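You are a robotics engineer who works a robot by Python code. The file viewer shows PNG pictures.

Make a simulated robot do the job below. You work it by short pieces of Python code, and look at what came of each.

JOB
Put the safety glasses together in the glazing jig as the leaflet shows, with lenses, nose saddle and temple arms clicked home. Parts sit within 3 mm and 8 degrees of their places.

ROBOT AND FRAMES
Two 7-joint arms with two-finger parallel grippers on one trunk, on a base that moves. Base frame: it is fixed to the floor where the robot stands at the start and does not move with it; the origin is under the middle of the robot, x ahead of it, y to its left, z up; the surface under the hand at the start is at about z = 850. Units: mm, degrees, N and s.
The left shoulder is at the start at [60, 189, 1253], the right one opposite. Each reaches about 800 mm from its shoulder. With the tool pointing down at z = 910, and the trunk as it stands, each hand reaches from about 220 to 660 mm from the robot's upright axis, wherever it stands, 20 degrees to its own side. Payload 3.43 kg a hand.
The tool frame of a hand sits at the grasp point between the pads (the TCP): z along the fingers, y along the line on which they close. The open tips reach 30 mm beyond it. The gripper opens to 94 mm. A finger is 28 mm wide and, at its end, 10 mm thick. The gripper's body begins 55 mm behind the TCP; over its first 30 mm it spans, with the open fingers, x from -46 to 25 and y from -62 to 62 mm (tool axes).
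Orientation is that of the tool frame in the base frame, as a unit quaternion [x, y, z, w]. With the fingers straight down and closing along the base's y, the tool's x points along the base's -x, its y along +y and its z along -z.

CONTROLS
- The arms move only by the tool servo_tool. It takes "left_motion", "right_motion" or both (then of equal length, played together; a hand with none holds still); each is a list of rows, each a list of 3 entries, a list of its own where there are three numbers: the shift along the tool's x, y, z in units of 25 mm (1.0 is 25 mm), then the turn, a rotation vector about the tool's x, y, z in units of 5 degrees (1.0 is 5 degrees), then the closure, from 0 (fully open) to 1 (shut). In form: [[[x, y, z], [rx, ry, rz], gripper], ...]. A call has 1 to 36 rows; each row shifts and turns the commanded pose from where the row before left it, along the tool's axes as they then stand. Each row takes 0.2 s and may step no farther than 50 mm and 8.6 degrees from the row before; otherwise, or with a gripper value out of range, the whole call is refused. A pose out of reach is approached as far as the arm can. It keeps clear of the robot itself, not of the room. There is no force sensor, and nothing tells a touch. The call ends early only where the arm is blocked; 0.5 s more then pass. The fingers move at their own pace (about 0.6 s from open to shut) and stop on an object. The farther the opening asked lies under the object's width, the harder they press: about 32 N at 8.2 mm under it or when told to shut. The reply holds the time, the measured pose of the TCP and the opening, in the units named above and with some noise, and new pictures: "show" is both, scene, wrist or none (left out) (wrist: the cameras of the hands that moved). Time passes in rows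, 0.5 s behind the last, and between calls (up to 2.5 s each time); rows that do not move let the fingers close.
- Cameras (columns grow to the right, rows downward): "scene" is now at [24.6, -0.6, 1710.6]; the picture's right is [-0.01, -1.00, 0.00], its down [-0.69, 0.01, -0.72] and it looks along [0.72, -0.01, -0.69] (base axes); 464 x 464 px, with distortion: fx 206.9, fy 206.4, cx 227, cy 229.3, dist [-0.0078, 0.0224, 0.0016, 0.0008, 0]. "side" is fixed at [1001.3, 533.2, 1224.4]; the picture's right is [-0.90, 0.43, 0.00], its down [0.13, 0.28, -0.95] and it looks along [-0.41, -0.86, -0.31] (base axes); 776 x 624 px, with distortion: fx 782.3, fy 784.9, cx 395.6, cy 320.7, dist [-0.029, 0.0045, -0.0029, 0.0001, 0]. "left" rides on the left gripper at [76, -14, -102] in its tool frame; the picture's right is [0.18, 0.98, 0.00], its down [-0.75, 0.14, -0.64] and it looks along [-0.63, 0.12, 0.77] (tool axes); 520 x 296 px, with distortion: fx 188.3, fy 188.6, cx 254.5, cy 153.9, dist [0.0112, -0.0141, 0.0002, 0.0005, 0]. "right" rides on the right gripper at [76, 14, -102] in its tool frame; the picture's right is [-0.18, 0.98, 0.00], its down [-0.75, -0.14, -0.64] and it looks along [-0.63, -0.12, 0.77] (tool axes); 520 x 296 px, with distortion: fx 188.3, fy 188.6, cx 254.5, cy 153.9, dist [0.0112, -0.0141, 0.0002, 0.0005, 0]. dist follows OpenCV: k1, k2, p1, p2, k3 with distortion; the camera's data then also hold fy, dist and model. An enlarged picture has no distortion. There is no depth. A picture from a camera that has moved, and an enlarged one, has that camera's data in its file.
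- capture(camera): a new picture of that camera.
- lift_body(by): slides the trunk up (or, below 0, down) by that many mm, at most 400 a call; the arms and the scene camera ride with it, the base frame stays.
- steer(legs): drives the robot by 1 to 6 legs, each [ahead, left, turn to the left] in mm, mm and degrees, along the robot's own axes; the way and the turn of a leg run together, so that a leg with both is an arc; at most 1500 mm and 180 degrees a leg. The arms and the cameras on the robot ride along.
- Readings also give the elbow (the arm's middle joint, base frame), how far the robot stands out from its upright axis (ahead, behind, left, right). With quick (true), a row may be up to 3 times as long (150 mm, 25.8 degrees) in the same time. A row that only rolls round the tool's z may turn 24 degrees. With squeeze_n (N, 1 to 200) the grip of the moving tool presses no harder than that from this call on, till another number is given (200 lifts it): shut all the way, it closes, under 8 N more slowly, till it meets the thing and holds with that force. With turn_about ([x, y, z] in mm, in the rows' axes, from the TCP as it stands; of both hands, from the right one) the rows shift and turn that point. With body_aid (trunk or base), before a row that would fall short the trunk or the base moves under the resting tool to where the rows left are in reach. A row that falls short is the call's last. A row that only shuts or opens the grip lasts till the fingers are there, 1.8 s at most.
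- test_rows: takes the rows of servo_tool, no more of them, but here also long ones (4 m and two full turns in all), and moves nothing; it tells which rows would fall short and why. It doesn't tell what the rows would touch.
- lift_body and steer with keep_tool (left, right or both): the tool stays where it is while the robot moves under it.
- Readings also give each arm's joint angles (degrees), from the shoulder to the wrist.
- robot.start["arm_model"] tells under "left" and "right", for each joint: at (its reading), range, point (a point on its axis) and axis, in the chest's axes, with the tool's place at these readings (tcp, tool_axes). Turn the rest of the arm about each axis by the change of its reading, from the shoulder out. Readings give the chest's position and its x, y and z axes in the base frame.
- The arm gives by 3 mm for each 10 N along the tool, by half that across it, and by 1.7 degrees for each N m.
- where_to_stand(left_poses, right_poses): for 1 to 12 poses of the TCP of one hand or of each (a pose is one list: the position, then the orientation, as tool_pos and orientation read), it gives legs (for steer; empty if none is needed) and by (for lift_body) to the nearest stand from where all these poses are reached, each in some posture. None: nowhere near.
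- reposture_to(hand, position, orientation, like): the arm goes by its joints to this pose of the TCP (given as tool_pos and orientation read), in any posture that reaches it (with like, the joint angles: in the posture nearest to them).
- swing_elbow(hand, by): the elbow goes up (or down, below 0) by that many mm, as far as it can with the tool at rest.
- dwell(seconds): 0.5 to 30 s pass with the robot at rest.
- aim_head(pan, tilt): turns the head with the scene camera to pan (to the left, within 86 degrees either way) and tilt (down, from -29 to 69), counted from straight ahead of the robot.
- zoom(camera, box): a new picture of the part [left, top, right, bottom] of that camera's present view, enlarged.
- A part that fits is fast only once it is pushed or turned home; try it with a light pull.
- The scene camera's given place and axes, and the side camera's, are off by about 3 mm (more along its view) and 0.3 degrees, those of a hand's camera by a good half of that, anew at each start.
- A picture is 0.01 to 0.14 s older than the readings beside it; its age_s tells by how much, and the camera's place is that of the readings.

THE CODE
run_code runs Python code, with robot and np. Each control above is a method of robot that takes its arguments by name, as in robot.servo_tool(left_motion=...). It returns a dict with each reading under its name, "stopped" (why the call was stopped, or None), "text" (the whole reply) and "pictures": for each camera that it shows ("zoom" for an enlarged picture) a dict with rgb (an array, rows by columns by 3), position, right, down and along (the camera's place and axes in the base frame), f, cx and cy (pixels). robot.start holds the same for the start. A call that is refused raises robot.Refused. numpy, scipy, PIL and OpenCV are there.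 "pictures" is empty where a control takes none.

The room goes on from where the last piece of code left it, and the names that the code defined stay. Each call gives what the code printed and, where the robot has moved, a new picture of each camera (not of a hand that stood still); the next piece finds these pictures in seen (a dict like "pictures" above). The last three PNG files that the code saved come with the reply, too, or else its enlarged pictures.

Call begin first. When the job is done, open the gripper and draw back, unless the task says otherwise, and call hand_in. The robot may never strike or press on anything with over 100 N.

Request:
begin()

```text
The code runs in /workdir/runs/start0.
time: 0.0
left_tool_pos: [395.7, 124.1, 1087.5]
left_orientation: [0.0, 1.0, 0.0, -0.001]
left_width: 94.0
left_joint angles: [-11.1, 17.1, 21.1, 111.1, 0.0, 30.7, 11.1]
left_elbow: [229.3, 157.8, 1509.2]
right_tool_pos: [327.8, -122.6, 1097.9]
right_orientation: [0.0, 1.0, 0.0, -0.001]
right_width: 94.1
right_joint angles: [-13.9, 10.6, 15.5, 129.3, 0.0, 24.6, 13.9]
right_elbow: [185.3, -160.1, 1534.5]
trunk travel left (down, up): [-825.0, 165.0]
robot x, y, heading: [1.3, 2.6, 0.3]
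stands out: [444.0, 230.0, 266.0, 268.0]
chest position: [2.0, 0.3, 1252.7]
chest axes: [[1.0, 0.0, -0.0012], [0.0, 1.0, 0.0], [0.0012, 0.0, 1.0]]
head pan, tilt: [-0.4, 43.5]
at 0 s; pictures: scene, right, left, side
```

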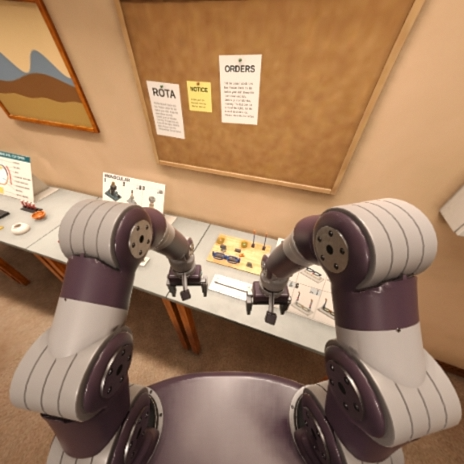

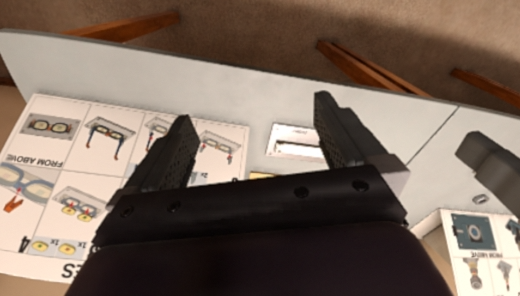

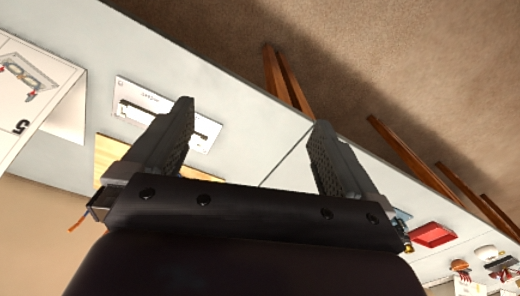

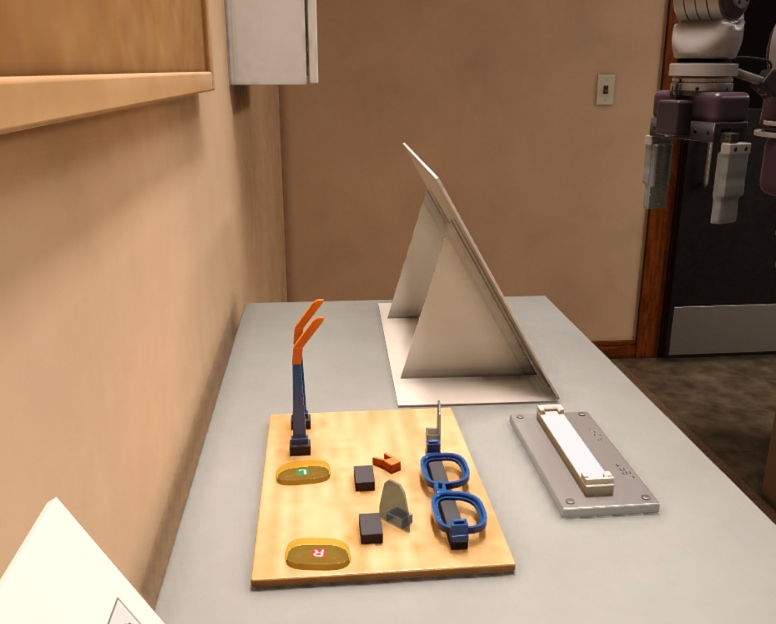

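```python
import numpy as np, cv2, json
from PIL import Image
print(robot.start.keys())
print(robot.start['arm_model'])
for k,v in robot.start['pictures'].items():
    print(k,{a:b for a,b in v.items() if a!='rgb'})
r=robot.zoom(camera='side',box=[240,370,540,610])
r=robot.zoom(camera='side',box=[490,380,690,540])
r=robot.zoom(camera='scene',box=[195,215,345,335])
print(r['text'])
print({a:b for a,b in r['pictures']['zoom'].items() if a!='rgb'}, r['pictures']['zoom']['rgb'].shape)
```

```text
dict_keys(['stopped', 'text', 'time', 'left_tool_pos', 'left_orientation', 'left_width', 'left_joint angles', 'left_elbow', 'right_tool_pos', 'right_orientation', 'right_width', 'right_joint angles', 'right_elbow', 'trunk travel left (down, up)', 'robot x, y, heading', 'stands out', 'chest position', 'chest axes', 'head pan, tilt', 'pictures', 'arm_model'])
{'left': {'at': [-11.12, 17.08, 21.11, 111.06, -0.01, 30.74, 11.13], 'range': [[-129.0, 129.0], [-18.0, 155.0], [-26.0, 95.0], [2.0, 147.0], [-164.0, 164.0], [-115.0, 55.0], [-172.0, 172.0]], 'point': [[58.6, 188.8, -99.5], [58.4, 188.8, 0.5], [104.0, 179.8, 152.3], [226.9, 155.6, 255.8], [299.7, 141.4, 199.2], [392.1, 123.2, 41.3], [392.3, 123.2, -28.7]], 'axis': [[-0.0012, 0.0, 1.0], [0.1929, 0.9812, 0.0002], [0.1929, 0.9812, 0.0002], [0.1929, 0.9812, 0.0002], [-0.5028, 0.0987, 0.8588], [0.1931, 0.9812, 0.0003], [-0.0015, 0.0, 1.0]], 'slides': [False, False, False, False, False, False, False], 'tcp': [392.5, 123.2, -163.7], 'tool_axes': [[-1.0, 0.0, -0.0015], [0.0, 1.0, 0.0], [0.0015, 0.0, -1.0]]}, 'right': {'at': [-13.88, 10.63, 15.53, 129.26, -0.02, 24.57, 13.89], 'range': [[-129.0, 129.0], [-18.0, 155.0], [-26.0, 95.0], [2.0, 147.0], [-164.0, 164.0], [-115.0, 55.0], [-172.0, 172.0]], 'point': [[58.6, -188.8, -99.5], [58.4,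 -188.8, 0.5], [86.7, -181.8, 156.5], [184.7, -157.5, 283.9], [250.3, -141.3, 219.7], [324.8, -123.0, 52.5], [324.9, -123.0, -17.5]], 'axis': [[0.0012, 0.0, -1.0], [-0.2399, 0.9708, -0.0003], [-0.2399, 0.9708, -0.0003], [-0.2399, 0.9708, -0.0003], [0.4049, 0.0998, -0.9089], [-0.2402, 0.9707, -0.0004], [0.0014, -0.0001, -1.0]], 'slides': [False, False, False, False, False, False, False], 'tcp': [325.1, -123.0, -152.5], 'tool_axes': [[-1.0, -0.0001, -0.0014], [-0.0001, 1.0, -0.0001], [0.0014, -0.0001, -1.0]]}}
scene {'position': array([ 2.4600e+01, -6.0000e-01,  1.7106e+03]), 'right': array([-0.0076, -1.    ,  0.    ]), 'down': array([-0.6894,  0.0052, -0.7244]), 'along': array([ 0.7244, -0.0055, -0.6894]), 'f': 206.9, 'cx': 227.0, 'cy': 229.3, 'fy': 206.4, 'dist': array([-0.0078,  0.0224,  0.0016,  0.0008,  0.    ]), 'model': 'radial', 'age_s': 0.035}
right {'position': array([ 252.3, -108.5, 1201.2]), 'right': array([ 1.837e-01,  9.830e-01, -6.000e-04]), 'down': array([ 0.7539, -0.1405,  0.6418]), 'along': array([ 0.6308, -0.1183, -0.7669]), 'f': 188.3, 'cx': 254.5, 'cy': 153.9, 'fy': 188.6, 'dist': array([ 0.0112, -0.0141,  0.0002,  0.0005,  0.    ]), 'model': 'radial', 'age_s': 0.026}
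left {'position': array([ 317.3,  108.8, 1189.7]), 'right': array([-1.863e-01,  9.825e-01, -9.000e-04]), 'down': array([0.7538, 0.1435, 0.6412]), 'along': array([ 0.6301,  0.1188, -0.7674]), 'f': 188.3, 'cx': 254.5, 'cy': 153.9, 'fy': 188.6, 'dist': array([ 0.0112, -0.0141,  0.0002,  0.0005,  0.    ]), 'model': 'radial', 'age_s': 0.046}
side {'position': array([1001.3,  533.2, 1224.4]), 'right': array([-0.9041,  0.4273,  0.    ]), 'down': array([ 0.1316,  0.2786, -0.9514]), 'along': array([-0.4065, -0.8601, -0.3081]), 'f': 782.3, 'cx': 395.6, 'cy': 320.7, 'fy': 784.9, 'dist': array([-0.029 ,  0.0045, -0.0029,  0.0001,  0.    ]), 'model': 'radial', 'age_s': 0.085}
3.10 times; it has an f, cx and cy of its own
{'position': array([ 2.4600e+01, -6.0000e-01,  1.7106e+03]), 'right': array([-0.0076, -1.    ,  0.    ]), 'down': array([-0.6894,  0.0052, -0.7244]), 'along': array([ 0.7244, -0.0055, -0.6894]), 'f': 640.5, 'cx': 99.1, 'cy': 90.5, 'age_s': 0.035} (464, 464, 3)
at 0 s; pictures: 002_zoom.png, 003_zoom.png, 004_zoom.png
```

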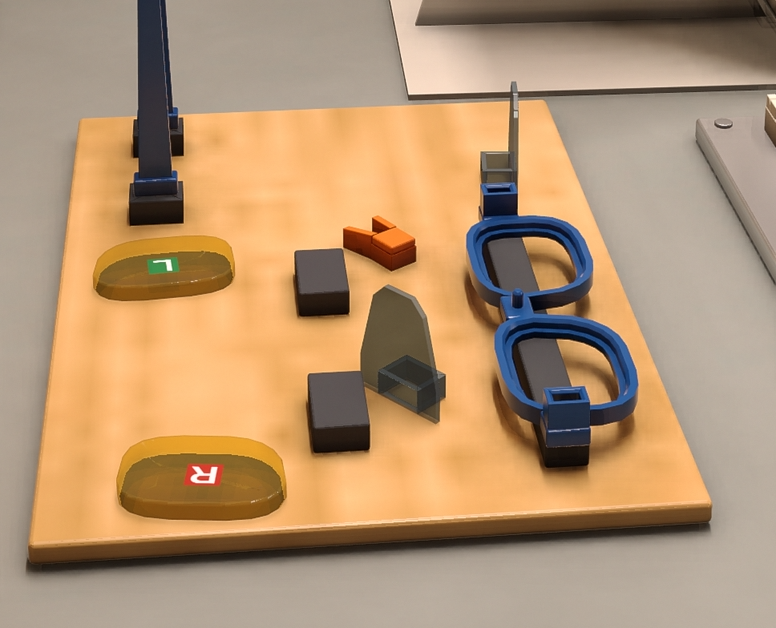

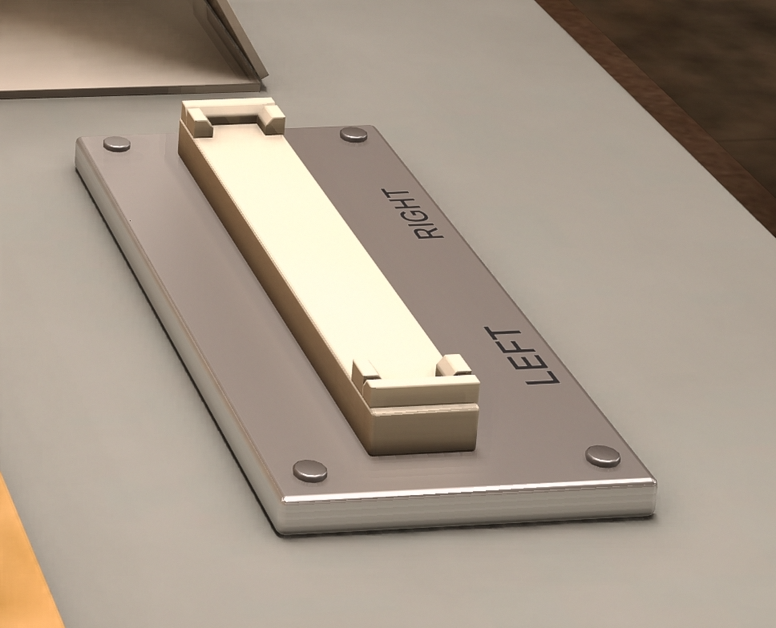

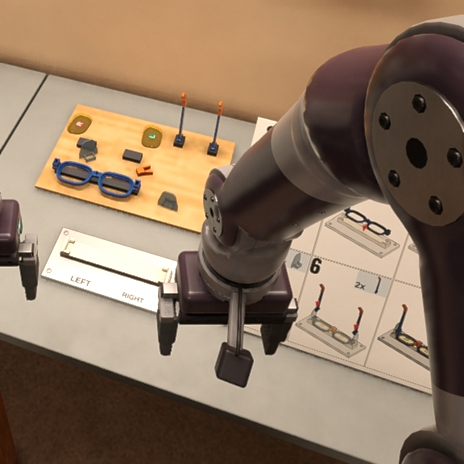

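```python
from scipy.spatial.transform import Rotation as Rot
np.set_printoptions(precision=2,suppress=True,linewidth=150)
def ray(p,u,v):
    if 'dist' in p and p.get('dist') is not None:
        K=np.array([[p['f'],0,p['cx']],[0,p.get('fy',p['f']),p['cy']],[0,0,1.]])
        xy=cv2.undistortPoints(np.array([[[u,v]]],float),K,np.array(p['dist'],float))[0,0]
    else:
        xy=[(u-p['cx'])/p['f'],(v-p['cy'])/p.get('fy',p['f'])]
    d=np.array(p['right'])*xy[0]+np.array(p['down'])*xy[1]+np.array(p['along'])
    return np.array(p['position'],float),d/np.linalg.norm(d)
def onz(p,u,v,z):
    o,d=ray(p,u,v); return o+d*(z-o[2])/d[2]
def proj(p,X):
    X=np.atleast_2d(np.array(X,float))-np.array(p['position'])
    c=np.stack([X@np.array(p['right']),X@np.array(p['down']),X@np.array(p['along'])],1)
    K=np.array([[p['f'],0,p['cx']],[0,p.get('fy',p['f']),p['cy']],[0,0,1.]])
    d=np.array(p['dist'],float) if p.get('dist') is not None else np.zeros(5)
    return cv2.projectPoints(c,np.zeros(3),np.zeros(3),K,d)[0][:,0]
def tri(obs):
    A=np.zeros((3,3));b=np.zeros(3);rs=[]
    for p,u,v in obs:
        o,d=ray(p,u,v);M=np.eye(3)-np.outer(d,d);A+=M;b+=M@o;rs.append((o,M))
    X=np.linalg.solve(A,b)
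    return X,[round(float(np.linalg.norm(M@(X-o))),2) for o,M in rs]
S0=robot.start['pictures']
for nm,(u,v) in dict(a=(252,580),b=(514,566),c=(452,408),d=(271,415),j1=(565,509),j2=(657,505),j3=(587,411),j4=(510,416), l1=(398,405),l2=(558,400),l3=(379,304),t1=(245,303),t2=(546,296)).items():
    print(nm,onz(S0['side'],u,v,856),onz(S0['side'],u,v,850))
r=robot.zoom(camera='right',box=[0,80,260,290])
```

```text
a [885.89  34.14 856.  ] [884.01  26.01 850.  ]
b [696.4  104.07 856.  ] [691.44  97.08 850.  ]
c [ 594.64 -176.95  856.  ] [ 588.02 -188.52  850.  ]
d [ 786.59 -246.53  856.  ] [ 783.1  -259.23  850.  ]
j1 [609.78  53.58 856.  ] [603.41  45.76 850.  ]
j2 [532.09  83.87 856.  ] [524.45  76.55 850.  ]
j3 [ 461.04 -103.98  856.  ] [ 452.24 -114.36  850.  ]
j4 [ 546.86 -130.39  856.  ] [ 539.46 -141.2   850.  ]
l1 [ 646.62 -210.78  856.  ] [ 640.85 -222.9   850.  ]
l2 [ 472.04 -143.34  856.  ] [ 463.42 -154.36  850.  ]
l3 [ 502.04 -586.73  856.  ] [ 493.91 -604.97  850.  ]
t1 [ 699.06 -685.73  856.  ] [ 694.14 -705.58  850.  ]
t2 [ 227.27 -508.32  856.  ] [ 214.67 -525.29  850.  ]
at 0 s; pictures: 005_zoom.png
```

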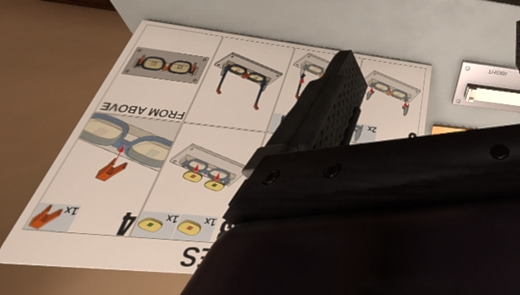

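```python
ST={k:v for k,v in robot.start.items() if k not in('pictures','text','arm_model')}
def upd(r):
    for k,v in r.items():
        if k not in('pictures','text'): ST[k]=v
    return r
def pose(h):
    return np.array(ST[h+'_tool_pos'],float),Rot.from_quat(ST[h+'_orientation'])
TH=np.radians(-20.3)
U=np.array([np.cos(TH),np.sin(TH),0]);V=np.array([-np.sin(TH),np.cos(TH),0]);Z=np.array([0,0,1.])
def T2B(u,v,z): return U*u+V*v+Z*z
def B2T(p): p=np.array(p,float); return np.array([p@U,p@V,p[2]])
RD=Rot.from_quat([0,1,0,0])
def Rdown(yaw=0,pitch=0,roll=0):
    # yaw relative to table; pitch>0 : fingers point forward (along yawed u)
    return Rot.from_euler('z',np.degrees(TH)+yaw,degrees=True)*Rot.from_euler('y',-pitch,degrees=True)*Rot.from_euler('x',roll,degrees=True)*RD
GR={'left':0.,'right':0.}
def mkrows(p0,R0,p1,R1,g,smm=30,sdeg=7,n=None):
    rv=(R0.inv()*R1).as_rotvec()
    if n is None: n=int(max(1,np.ceil(np.linalg.norm(p1-p0)/smm),np.ceil(np.degrees(np.linalg.norm(rv))/sdeg)))
    rows=[]
    for i in range(n):
        Ri=R0*Rot.from_rotvec(rv*i/n)
        d=Ri.inv().apply((p1-p0)/n)
        rows.append([[float(x) for x in d/25],[float(x) for x in np.degrees(rv)/n/5],float(g)])
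    return rows
def show(h):
    p,R=pose(h); M=R.as_matrix()
    print(h,'T',B2T(p),'z',B2T(M[:,2]).round(3).tolist(),'y',B2T(M[:,1]).round(3).tolist(),'w',ST[h+'_width'],'t',ST['time'],'J',ST[h+'_joint angles'])
def goto(h,p1,R1=None,g=None,smm=30,sdeg=7,**kw):
    p0,R0=pose(h)
    if R1 is None:R1=R0
    if g is None:g=GR[h]
    GR[h]=g
    rows=mkrows(p0,R0,np.array(p1,float),R1,g,smm,sdeg)
    for i in range(0,len(rows),36):
        r=upd(robot.servo_tool(**{h+'_motion':rows[i:i+36]},**kw))
        if r['stopped']: print('STOPPED',r['stopped'],r['text']);break
    show(h)
    return r
def test(h,p1,R1):
    p0,R0=pose(h)
    r=robot.test_rows(**{h+'_motion':mkrows(p0,R0,np.array(p1,float),R1,GR[h],45,8)})
    print(r['text'])
show('left');show('right')
test('right',T2B(400,-170,1200),Rdown(0,20))
r=upd(robot.aim_head(pan=-35,tilt=50))
print(r['text'])
```

```text
left T [ 328.07  253.67 1087.5 ] z [-0.002, -0.001, -1.0] y [-0.347, 0.938, 0.0] w 94.0 t 0.0 J [-11.1, 17.1, 21.1, 111.1, 0.0, 30.7, 11.1]
right T [ 349.97   -1.26 1097.9 ] z [-0.002, -0.001, -1.0] y [-0.347, 0.938, 0.0] w 94.1 t 0.0 J [-13.9, 10.6, 15.5, 129.3, 0.0, 24.6, 13.9]
every row is in reach
time: 1.4
left_tool_pos: [395.8, 124.1, 1087.7]
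left_orientation: [0.0, 1.0, 0.0, -0.001]
left_width: 94.0
left_joint angles: [-11.1, 17.1, 21.1, 111.0, 0.0, 30.9, 11.1]
left_elbow: [229.3, 157.8, 1509.2]
right_tool_pos: [328.0, -122.6, 1098.1]
right_orientation: [0.0, 1.0, 0.0, -0.001]
right_width: 94.1
right_joint angles: [-13.9, 10.6, 15.5, 129.2, 0.0, 24.7, 13.8]
right_elbow: [185.3, -160.1, 1534.5]
trunk travel left (down, up): [-825.0, 165.0]
robot x, y, heading: [1.3, 2.6, 0.3]
stands out: [444.0, 230.0, 266.0, 268.0]
chest position: [2.0, 0.3, 1252.7]
chest axes: [[1.0, 0.0, -0.0012], [0.0, 1.0, 0.0], [0.0012, 0.0, 1.0]]
head pan, tilt: [-34.9, 50.0]
at 1 s; pictures: scene, side
```

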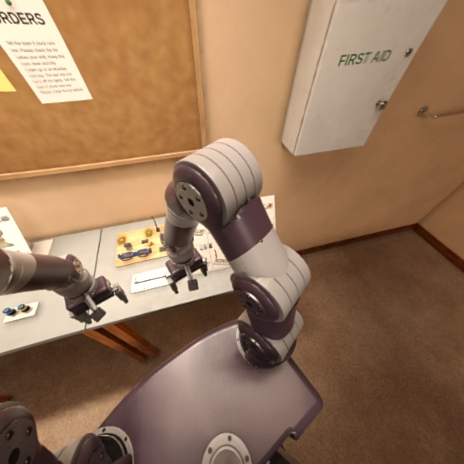

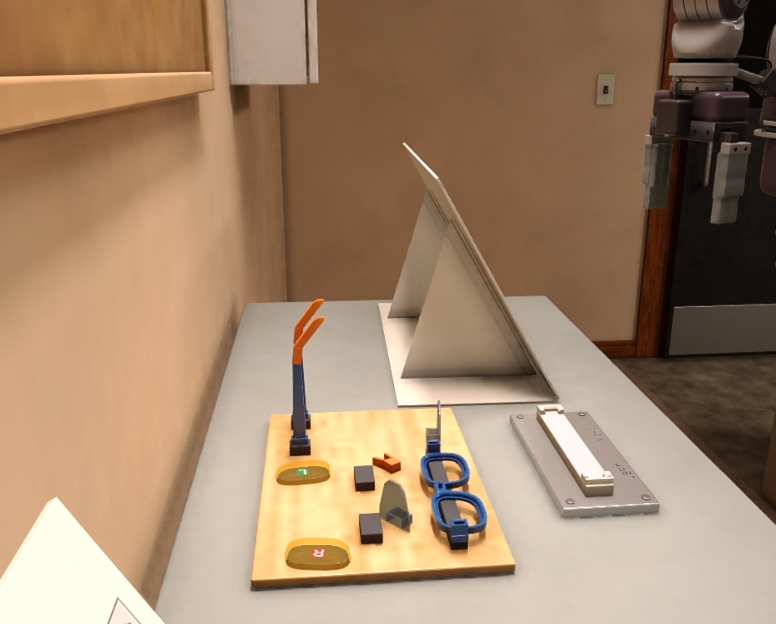

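```python
test('right',T2B(400,-185,1170),Rdown(0,42))
r=goto('right',T2B(400,-185,1170),Rdown(0,42))
```

```text
right hand would fall short: row 4, 5, 6 (row 4: joint 2 at its end (1 is at the shoulder); short by 7.0 mm and 2.0 degrees; the last pose is in reach with the trunk moved by 50.0 mm; with body_aid the robot looks for a place from which the rows are in reach)
right T [ 382.8  -117.38 1143.1 ] z [0.442, 0.036, -0.896] y [-0.13, 0.991, -0.024] w 94.1 t 3.6 J [9.6, -18.9, 31.0, 140.3, -63.5, 3.2, 65.8]
at 4 s; pictures: scene, right, side
```

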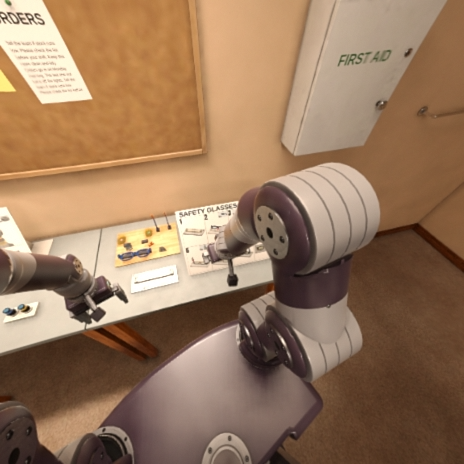

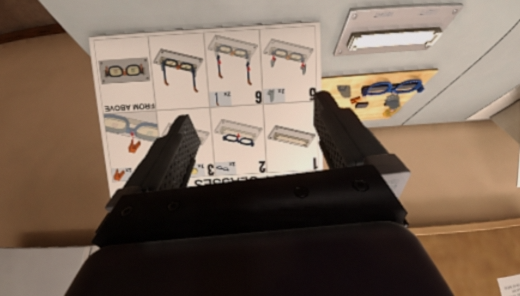

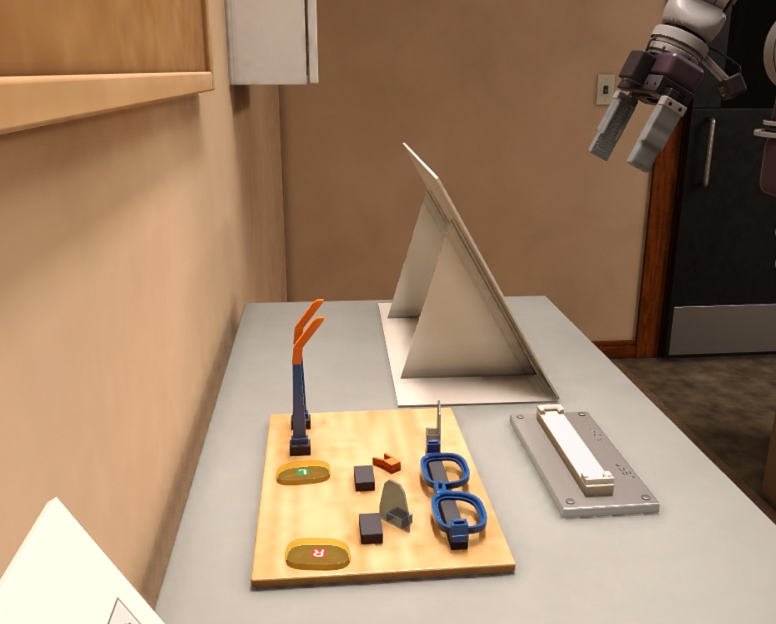

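```python
import time
SZ={'left':(520,296),'right':(520,296),'scene':(464,464),'side':(776,624)}
def zoom(cam,box):
    return robot.zoom(camera=cam,box=[int(round(b)) for b in box])['pictures']['zoom']
def mosaic(cam,box,k=6):
    W,H=SZ[cam];w,h=W/k,H/k
    x0,y0,x1,y1=box
    nx=max(1,int(np.ceil((x1-x0-w)/(w*0.9)))+1);ny=max(1,int(np.ceil((y1-y0-h)/(h*0.9)))+1)
    tiles=[]
    for y in np.linspace(y0,max(y0,y1-h),ny):
        for x in np.linspace(x0,max(x0,x1-w),nx):
            x=min(max(x,0),W-w-1);y=min(max(y,0),H-h-1)
            tiles.append(zoom(cam,[x,y,x+w,y+h]))
    f=np.mean([t['f'] for t in tiles])
    ex=[(-t['cx']/t['f']*f,-t['cy']/t['f']*f,(t['rgb'].shape[1]-1-t['cx'])/t['f']*f,(t['rgb'].shape[0]-1-t['cy'])/t['f']*f) for t in tiles]
    ex=np.array(ex);cx=-ex[:,0].min();cy=-ex[:,1].min();Wd=int(ex[:,2].max()+cx);Hd=int(ex[:,3].max()+cy)
    acc=np.zeros((Hd,Wd,3),np.float32);wt=np.zeros((Hd,Wd),np.float32)
    for t in tiles:
        s=f/t['f'];M=np.array([[s,0,cx-s*t['cx']],[0,s,cy-s*t['cy']]])
        hh,ww=t['rgb'].shape[:2]
        m=np.minimum.outer(np.minimum(np.arange(hh),np.arange(hh)[::-1]),np.minimum(np.arange(ww),np.arange(ww)[::-1])).astype(np.float32)
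        m=np.clip(m,0,30)
        mm=cv2.warpAffine(m,M,(Wd,Hd));acc+=cv2.warpAffine(t['rgb'].astype(np.float32),M,(Wd,Hd),flags=cv2.INTER_CUBIC,borderMode=cv2.BORDER_REPLICATE)*mm[...,None];wt+=mm
    out={a:tiles[0][a] for a in('position','right','down','along')}
    out.update(f=f,cx=cx,cy=cy,rgb=np.clip(acc/np.maximum(wt,1e-6)[...,None],0,255).astype(np.uint8))
    return out
def rot180(p):
    q=dict(p);H,W=p['rgb'].shape[:2]
    q['rgb']=p['rgb'][::-1,::-1].copy();q['right']=-np.array(p['right']);q['down']=-np.array(p['down']);q['cx']=W-1-p['cx'];q['cy']=H-1-p['cy'];return q
def save(p,name): Image.fromarray(p['rgb'] if isinstance(p,dict) else p).save(name)
t=time.time()
m=rot180(mosaic('right',[88,20,325,195]));save(m,'leaf1.png');print(m['rgb'].shape,time.time()-t)
```

```text
(1051, 1422, 3) 12.643056392669678
at 4 s; pictures: leaf1.png
```

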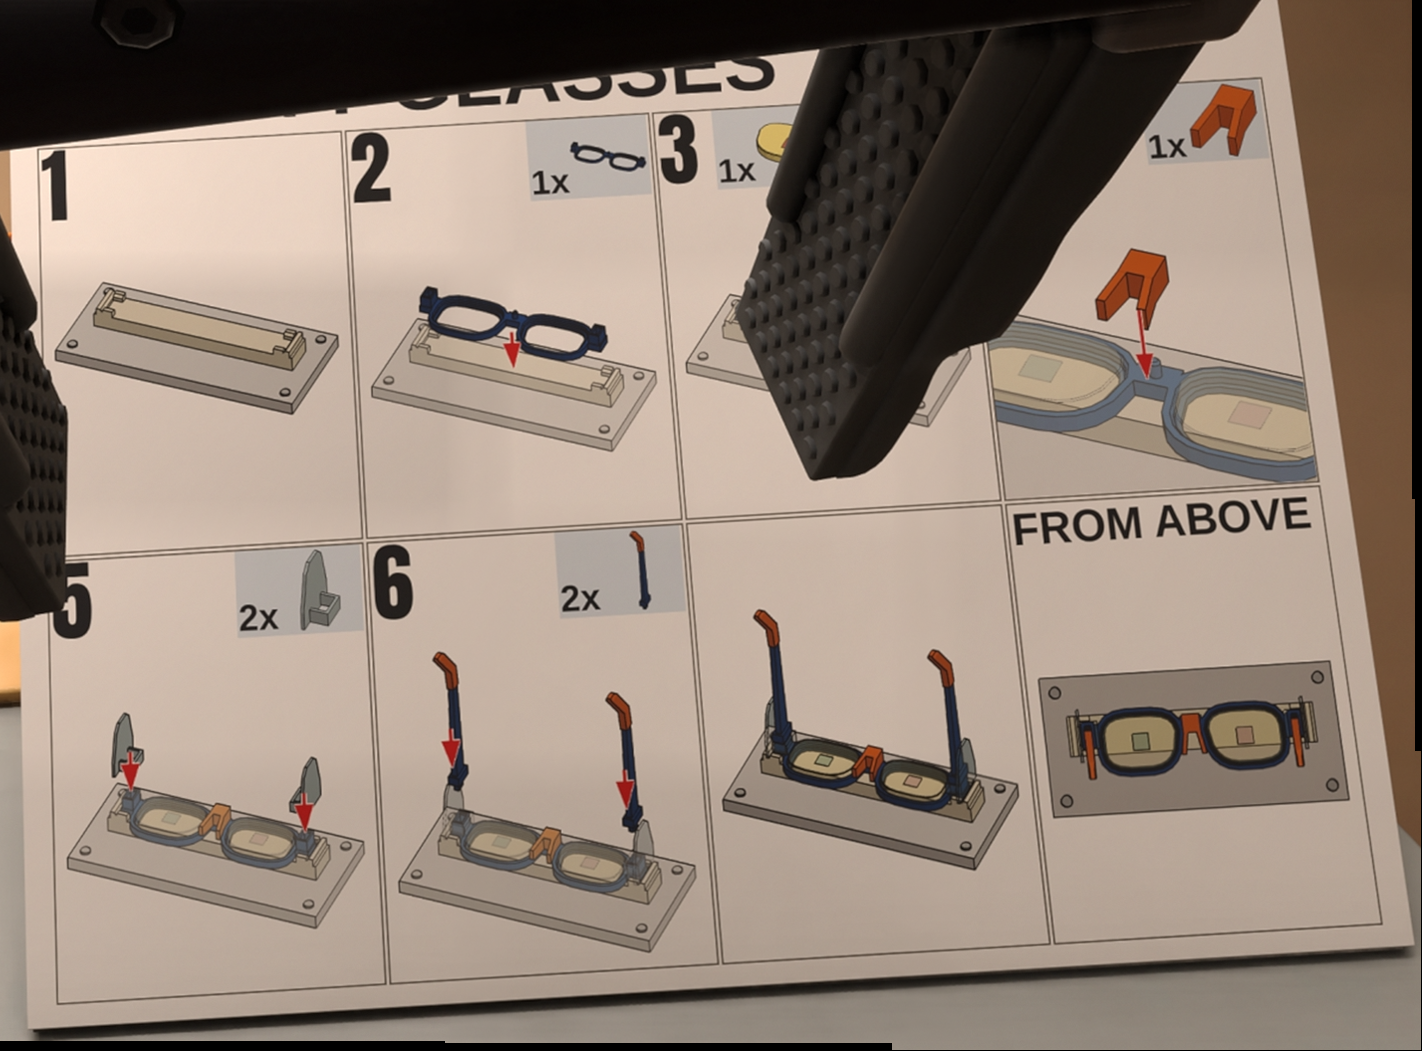

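```python
print(B2T(onz(m,28,1028,853)),B2T(onz(m,1413,947,853)))
for uv in [(437,178),(405,145),(558,400)]:
    o,d=ray(S0['side'],*uv)
    for v in (15,-390):
        t=(v-o@V)/(d@V);print(uv,B2T(o+t*d))
r=upd(robot.lift_body(by=80));show('right');show('left')
test('right',T2B(470,-240,1140),Rdown(0,45))
```

```text
[486.03  10.46 853.  ] [ 479.13 -408.46  853.  ]
(437, 178) [ 637.09   15.   1111.7 ]
(437, 178) [ 580.15 -390.   1056.86]
(405, 145) [ 671.47   15.   1146.32]
(405, 145) [ 631.26 -390.   1108.33]
(558, 400) [487.86  15.   849.55]
(558, 400) [ 358.33 -390.    667.18]
right T [ 381.87 -118.05 1222.6 ] z [0.441, 0.034, -0.897] y [-0.128, 0.991, -0.026] w 94.1 t 5.1 J [9.6, -17.7, 28.7, 141.6, -65.1, 3.1, 67.4]
left T [ 329.12  252.57 1167.4 ] z [-0.002, -0.001, -1.0] y [-0.347, 0.938, 0.0] w 94.0 t 5.1 J [-11.1, 18.3, 18.6, 112.3, 0.0, 30.8, 11.1]
right hand would fall short: row 1, 2, 3, 4 (row 1: joint 2, 5 at its end (1 is at the shoulder); short by 18.0 mm and 2.0 degrees; another posture of the arm reaches the last pose; with body_aid the robot looks for a place from which the rows are in reach)
at 5 s; pictures: scene, right, left, side
```

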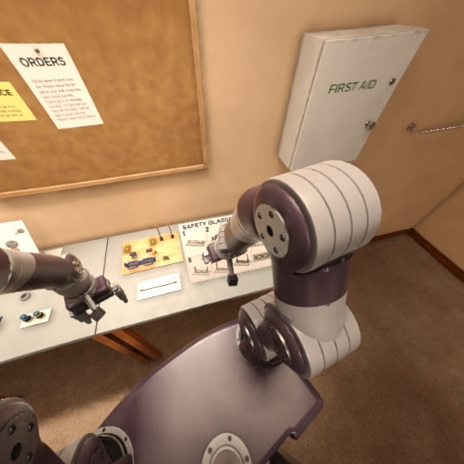

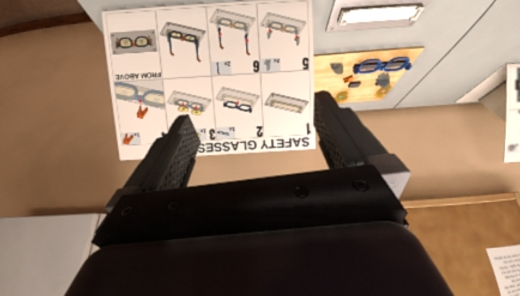

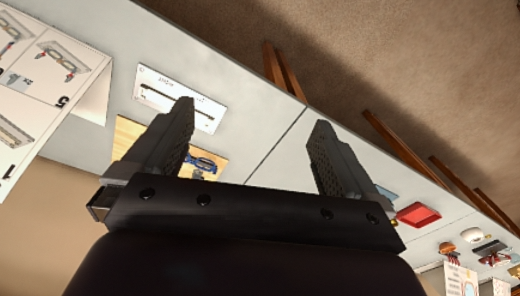

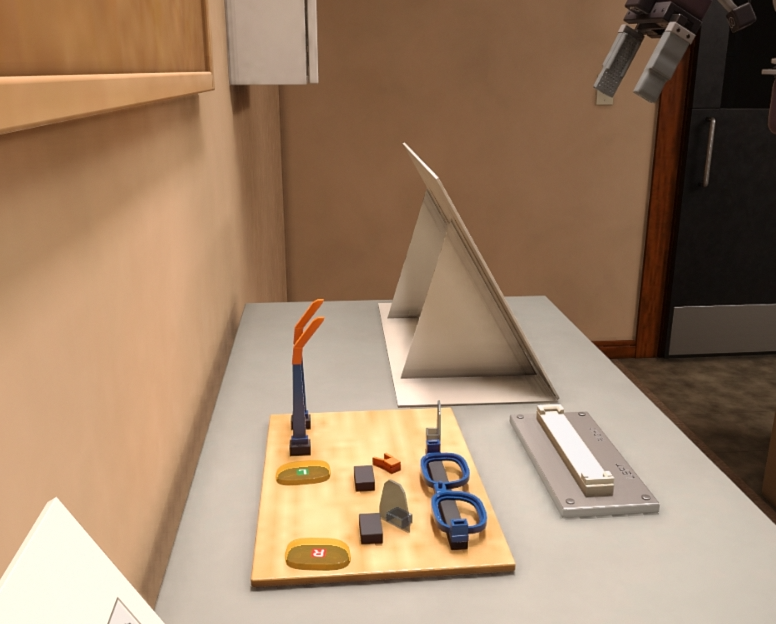

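```python
m=rot180(mosaic('right',[110,70,260,165]));save(cv2.resize(m['rgb'],None,fx=1.6,fy=1.6,interpolation=cv2.INTER_CUBIC),'leaf2.png')
for P,R in [(T2B(480,-150,1120),Rdown(0,30)),(T2B(500,-200,1100),Rdown(0,35)),(T2B(500,-120,1120),Rdown(0,26))]:
    test('right',P,R)
```

```text
every row is in reach
right hand would fall short: row 2, 3, 4, 5 (row 2: joint 2, 5 at its end (1 is at the shoulder); short by 29.0 mm and 2.0 degrees; another posture of the arm reaches the last pose; with body_aid the robot looks for a place from which the rows are in reach)
every row is in reach
at 5 s; pictures: scene, side, leaf2.png
```

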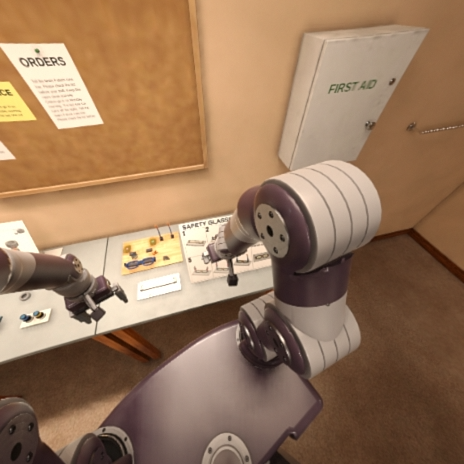

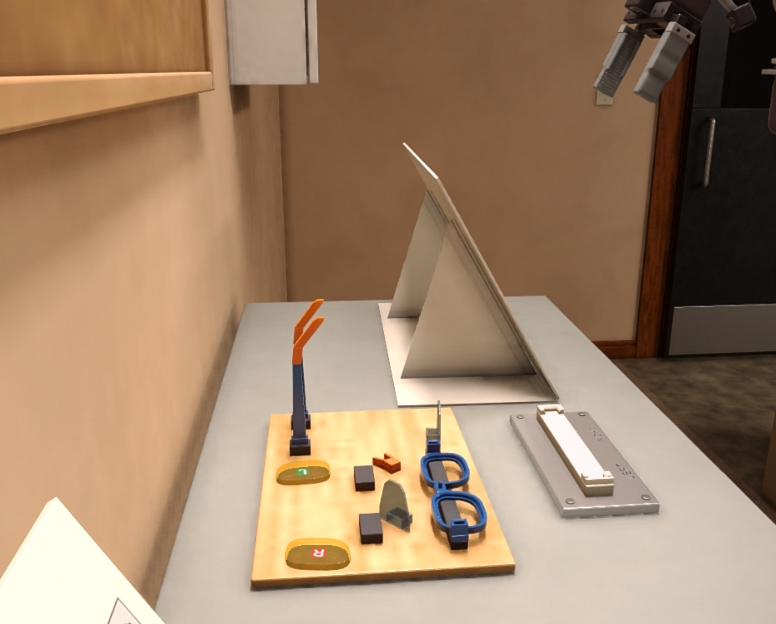

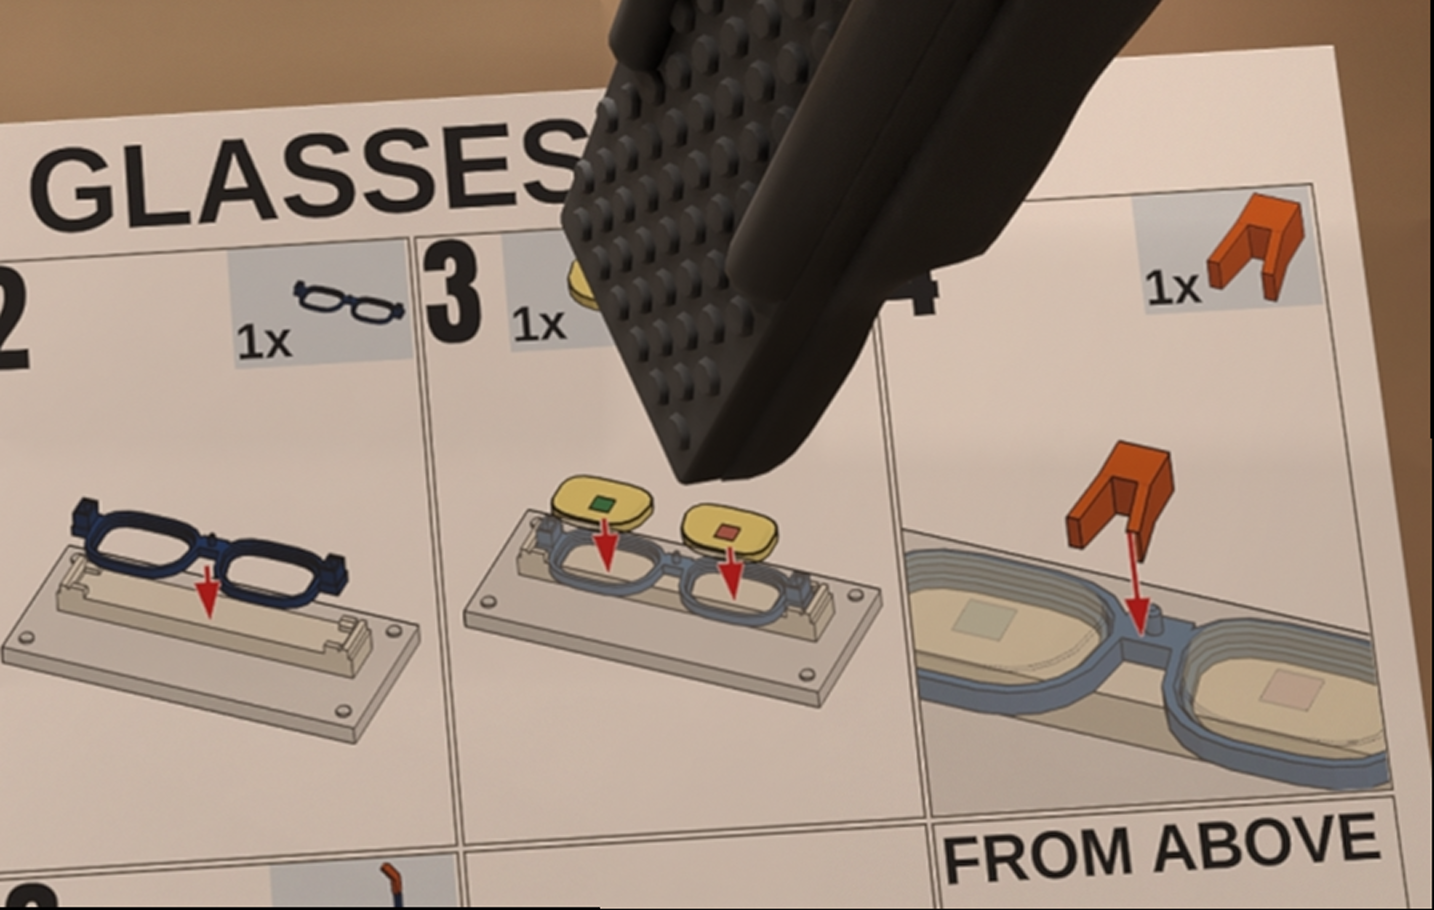

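```python
test('right',T2B(480,-110,1010),Rdown(0,26))
r=goto('right',T2B(480,-110,1010),Rdown(0,26),show='wrist')
```

```text
every row is in reach
right T [ 482.41 -105.91 1008.8 ] z [0.44, -0.004, -0.898] y [-0.002, 1.0, -0.005] w 94.1 t 8.8 J [9.8, 4.8, 83.7, 77.1, -157.1, 12.3, 166.8]
at 9 s; pictures: scene, right, side
```

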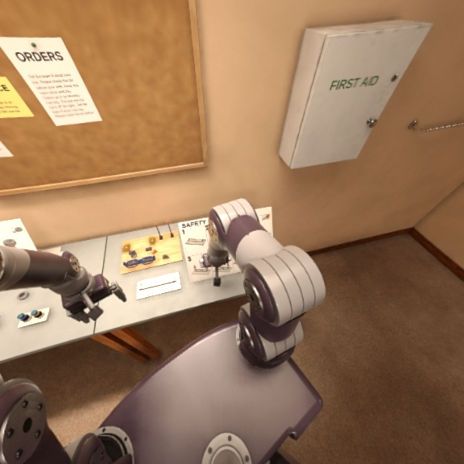

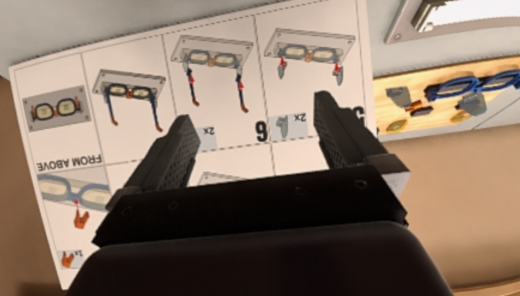

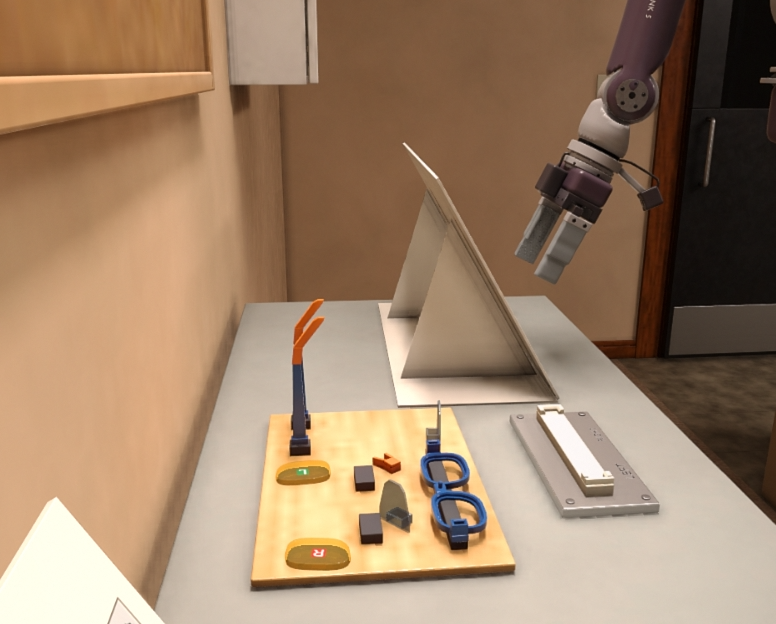

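```python
m=rot180(mosaic('right',[165,15,365,140]));save(cv2.resize(m['rgb'],None,fx=1.3,fy=1.3,interpolation=cv2.INTER_CUBIC),'leaf3.png')
m=rot180(mosaic('right',[15,60,175,140]));save(cv2.resize(m['rgb'],None,fx=1.6,fy=1.6,interpolation=cv2.INTER_CUBIC),'leaf4.png')
```

```text
at 9 s; pictures: leaf3.png, leaf4.png
```

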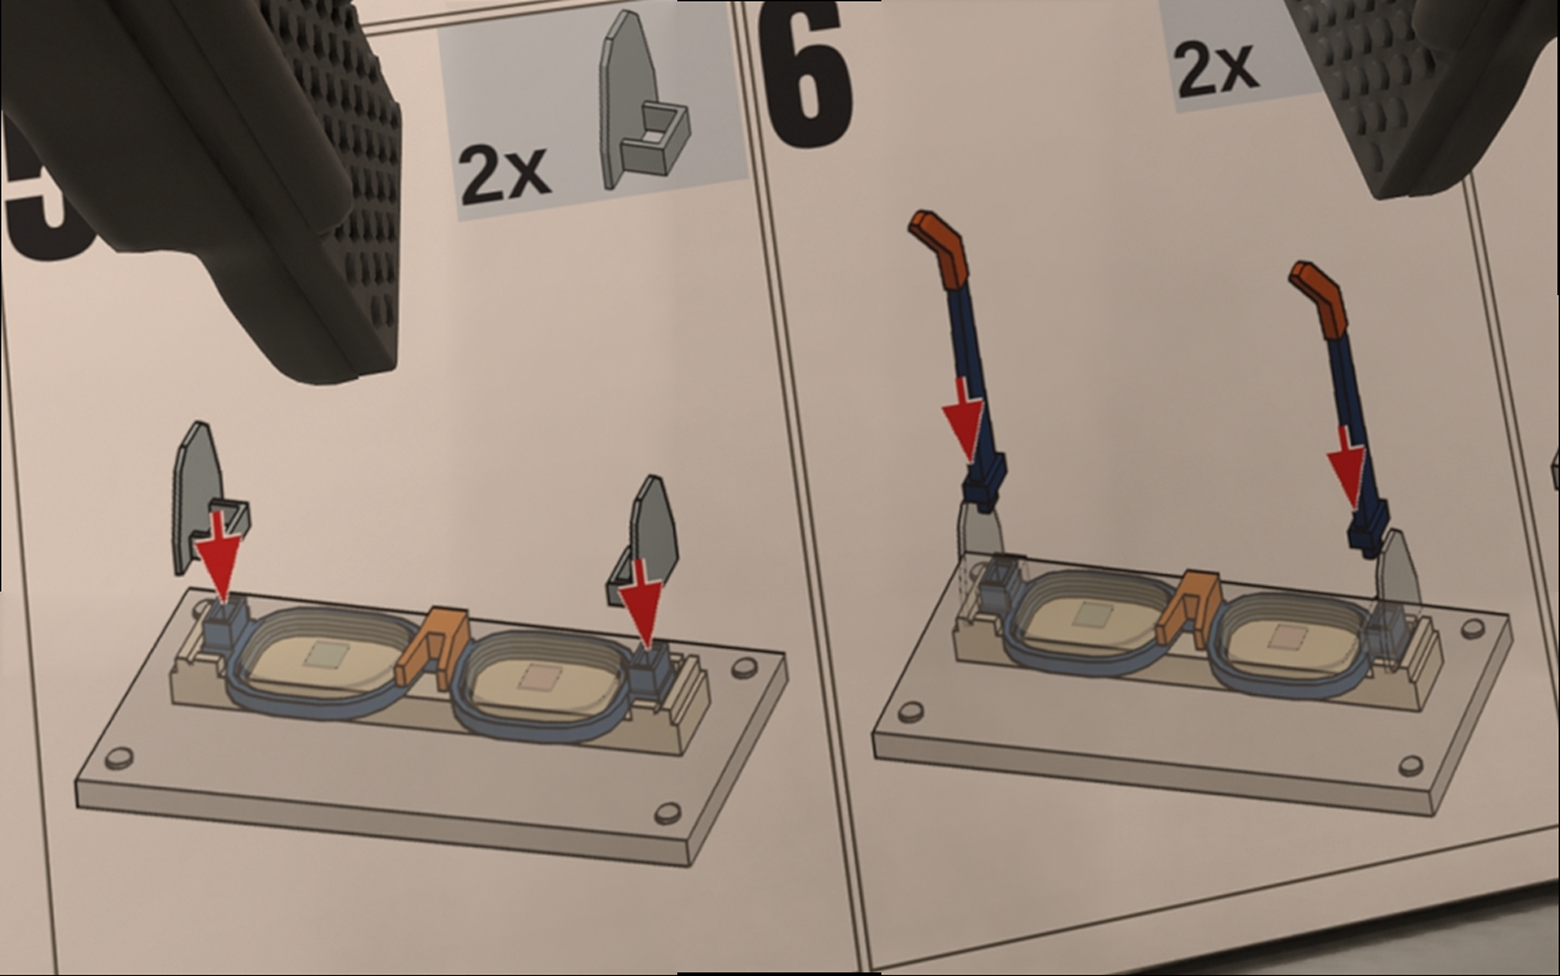

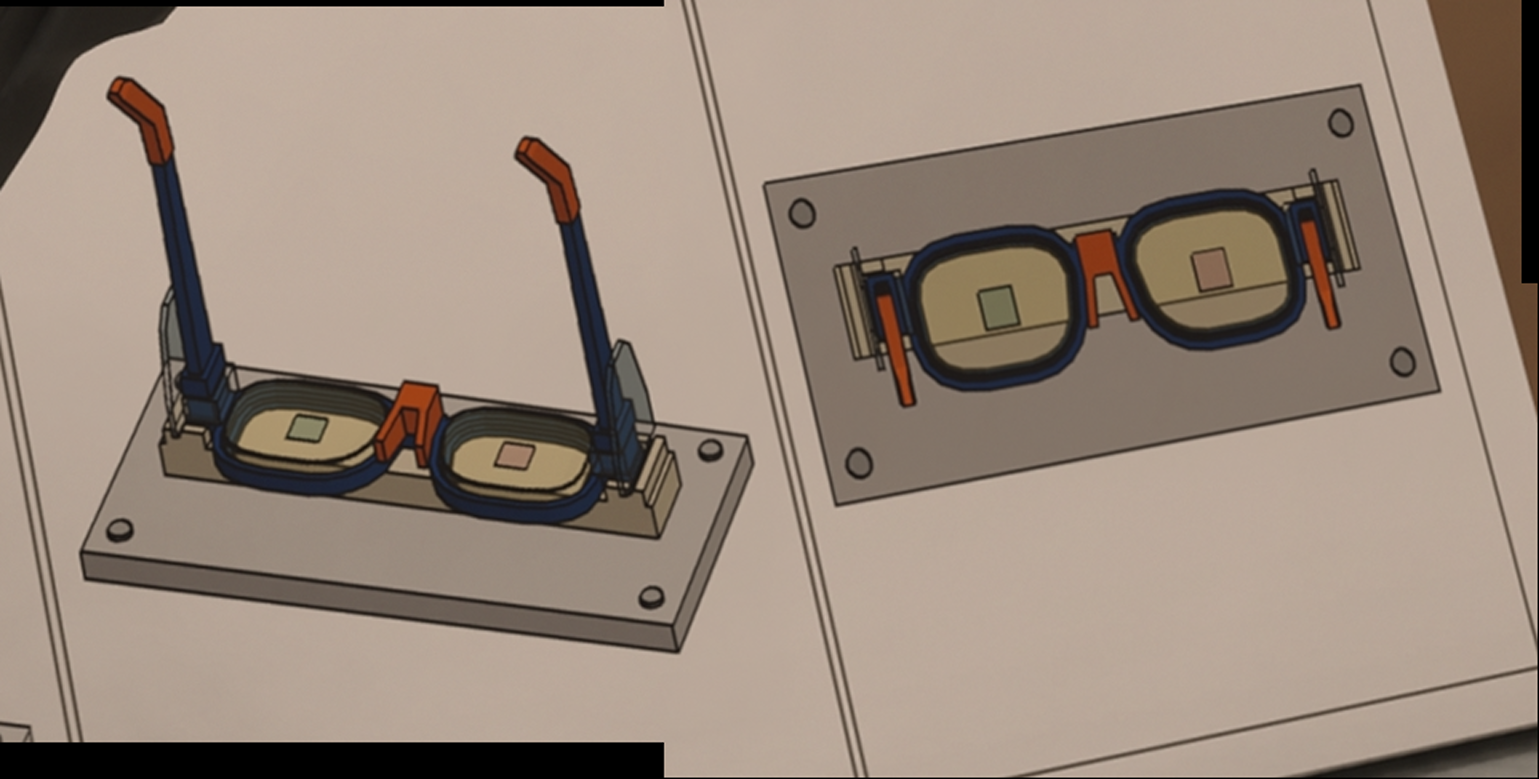

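```python
r=goto('right',T2B(420,-60,1120),Rdown(0,20))
r=upd(robot.reposture_to(hand='right',position=[330,-150,1170],orientation=[0,1,0,0],like=[-13.9,10.6,15.5,129.3,0,24.6,13.9]))
show('right');print(r['text'])
r=upd(robot.aim_head(pan=0,tilt=65))
```

```text
right T [ 417.22  -63.71 1121.9 ] z [0.343, 0.003, -0.939] y [0.002, 1.0, 0.004] w 94.1 t 10.3 J [-1.8, -0.6, 49.1, 116.8, -119.1, 8.3, 140.4]
right T [ 361.42  -26.14 1169.6 ] z [-0.002, -0.007, -1.0] y [-0.345, 0.939, -0.006] w 94.1 t 13.6 J [-8.6, 10.6, 15.4, 130.1, -0.8, 23.9, 9.4]
time: 13.6
left_tool_pos: [394.2, 122.5, 1167.8]
left_orientation: [0.0, 1.0, 0.0, -0.001]
left_width: 94.0
left_joint angles: [-11.1, 24.9, 4.8, 120.5, 0.0, 29.8, 11.1]
left_elbow: [233.8, 153.1, 1592.0]
right_tool_pos: [329.9, -149.9, 1169.6]
right_orientation: [0.001, 1.0, -0.003, -0.002]
right_width: 94.1
right_joint angles: [-8.6, 10.6, 15.4, 130.1, -0.8, 23.9, 9.4]
right_elbow: [188.5, -170.2, 1610.4]
trunk travel left (down, up): [-900.0, 90.0]
robot x, y, heading: [1.3, 2.6, 0.3]
stands out: [444.0, 230.0, 266.0, 263.0]
chest position: [1.9, -0.6, 1326.5]
chest axes: [[1.0, 0.0, -0.0012], [0.0, 1.0, 0.0001], [0.0012, -0.0001, 1.0]]
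head pan, tilt: [-34.9, 50.0]
at 15 s; pictures: scene, right, side
```

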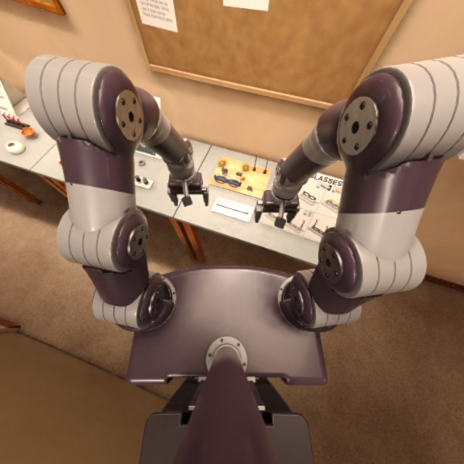

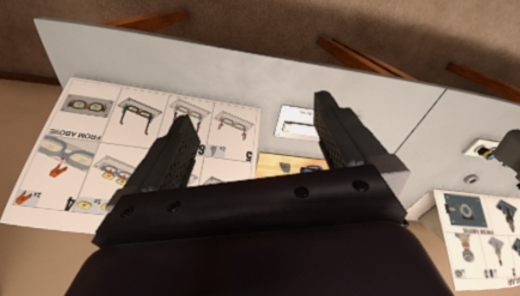

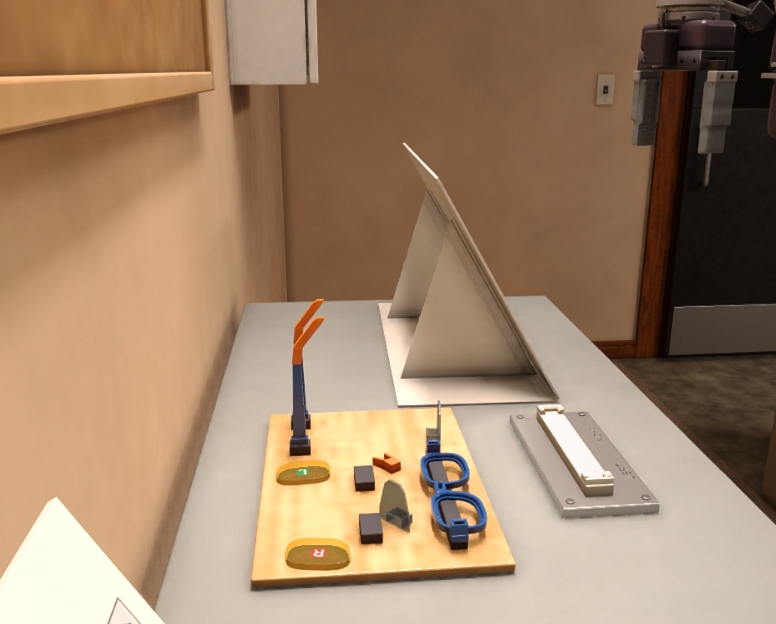

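```python
p=seen['scene']
print(B2T(onz(p,203,262,0)),B2T(onz(p,195,259,0)),B2T(onz(p,150,210,850)),B2T(onz(p,315,265,850)))
p0,R0=pose('left')
r=goto('left',[400,122,1130],Rdown(20.3,-25),show='wrist')
```

```text
[401.11 372.34   0.  ] [401.59 448.88   0.  ] [364.36 551.25 850.  ] [ 370.33 -282.1   850.  ]
left T [ 332.51  253.19 1132.  ] z [-0.361, -0.131, -0.923] y [-0.347, 0.938, 0.002] w 94.0 t 16.6 J [-9.1, 42.8, 2.2, 101.8, 4.1, 55.5, 6.1]
at 17 s; pictures: scene, left, side
```

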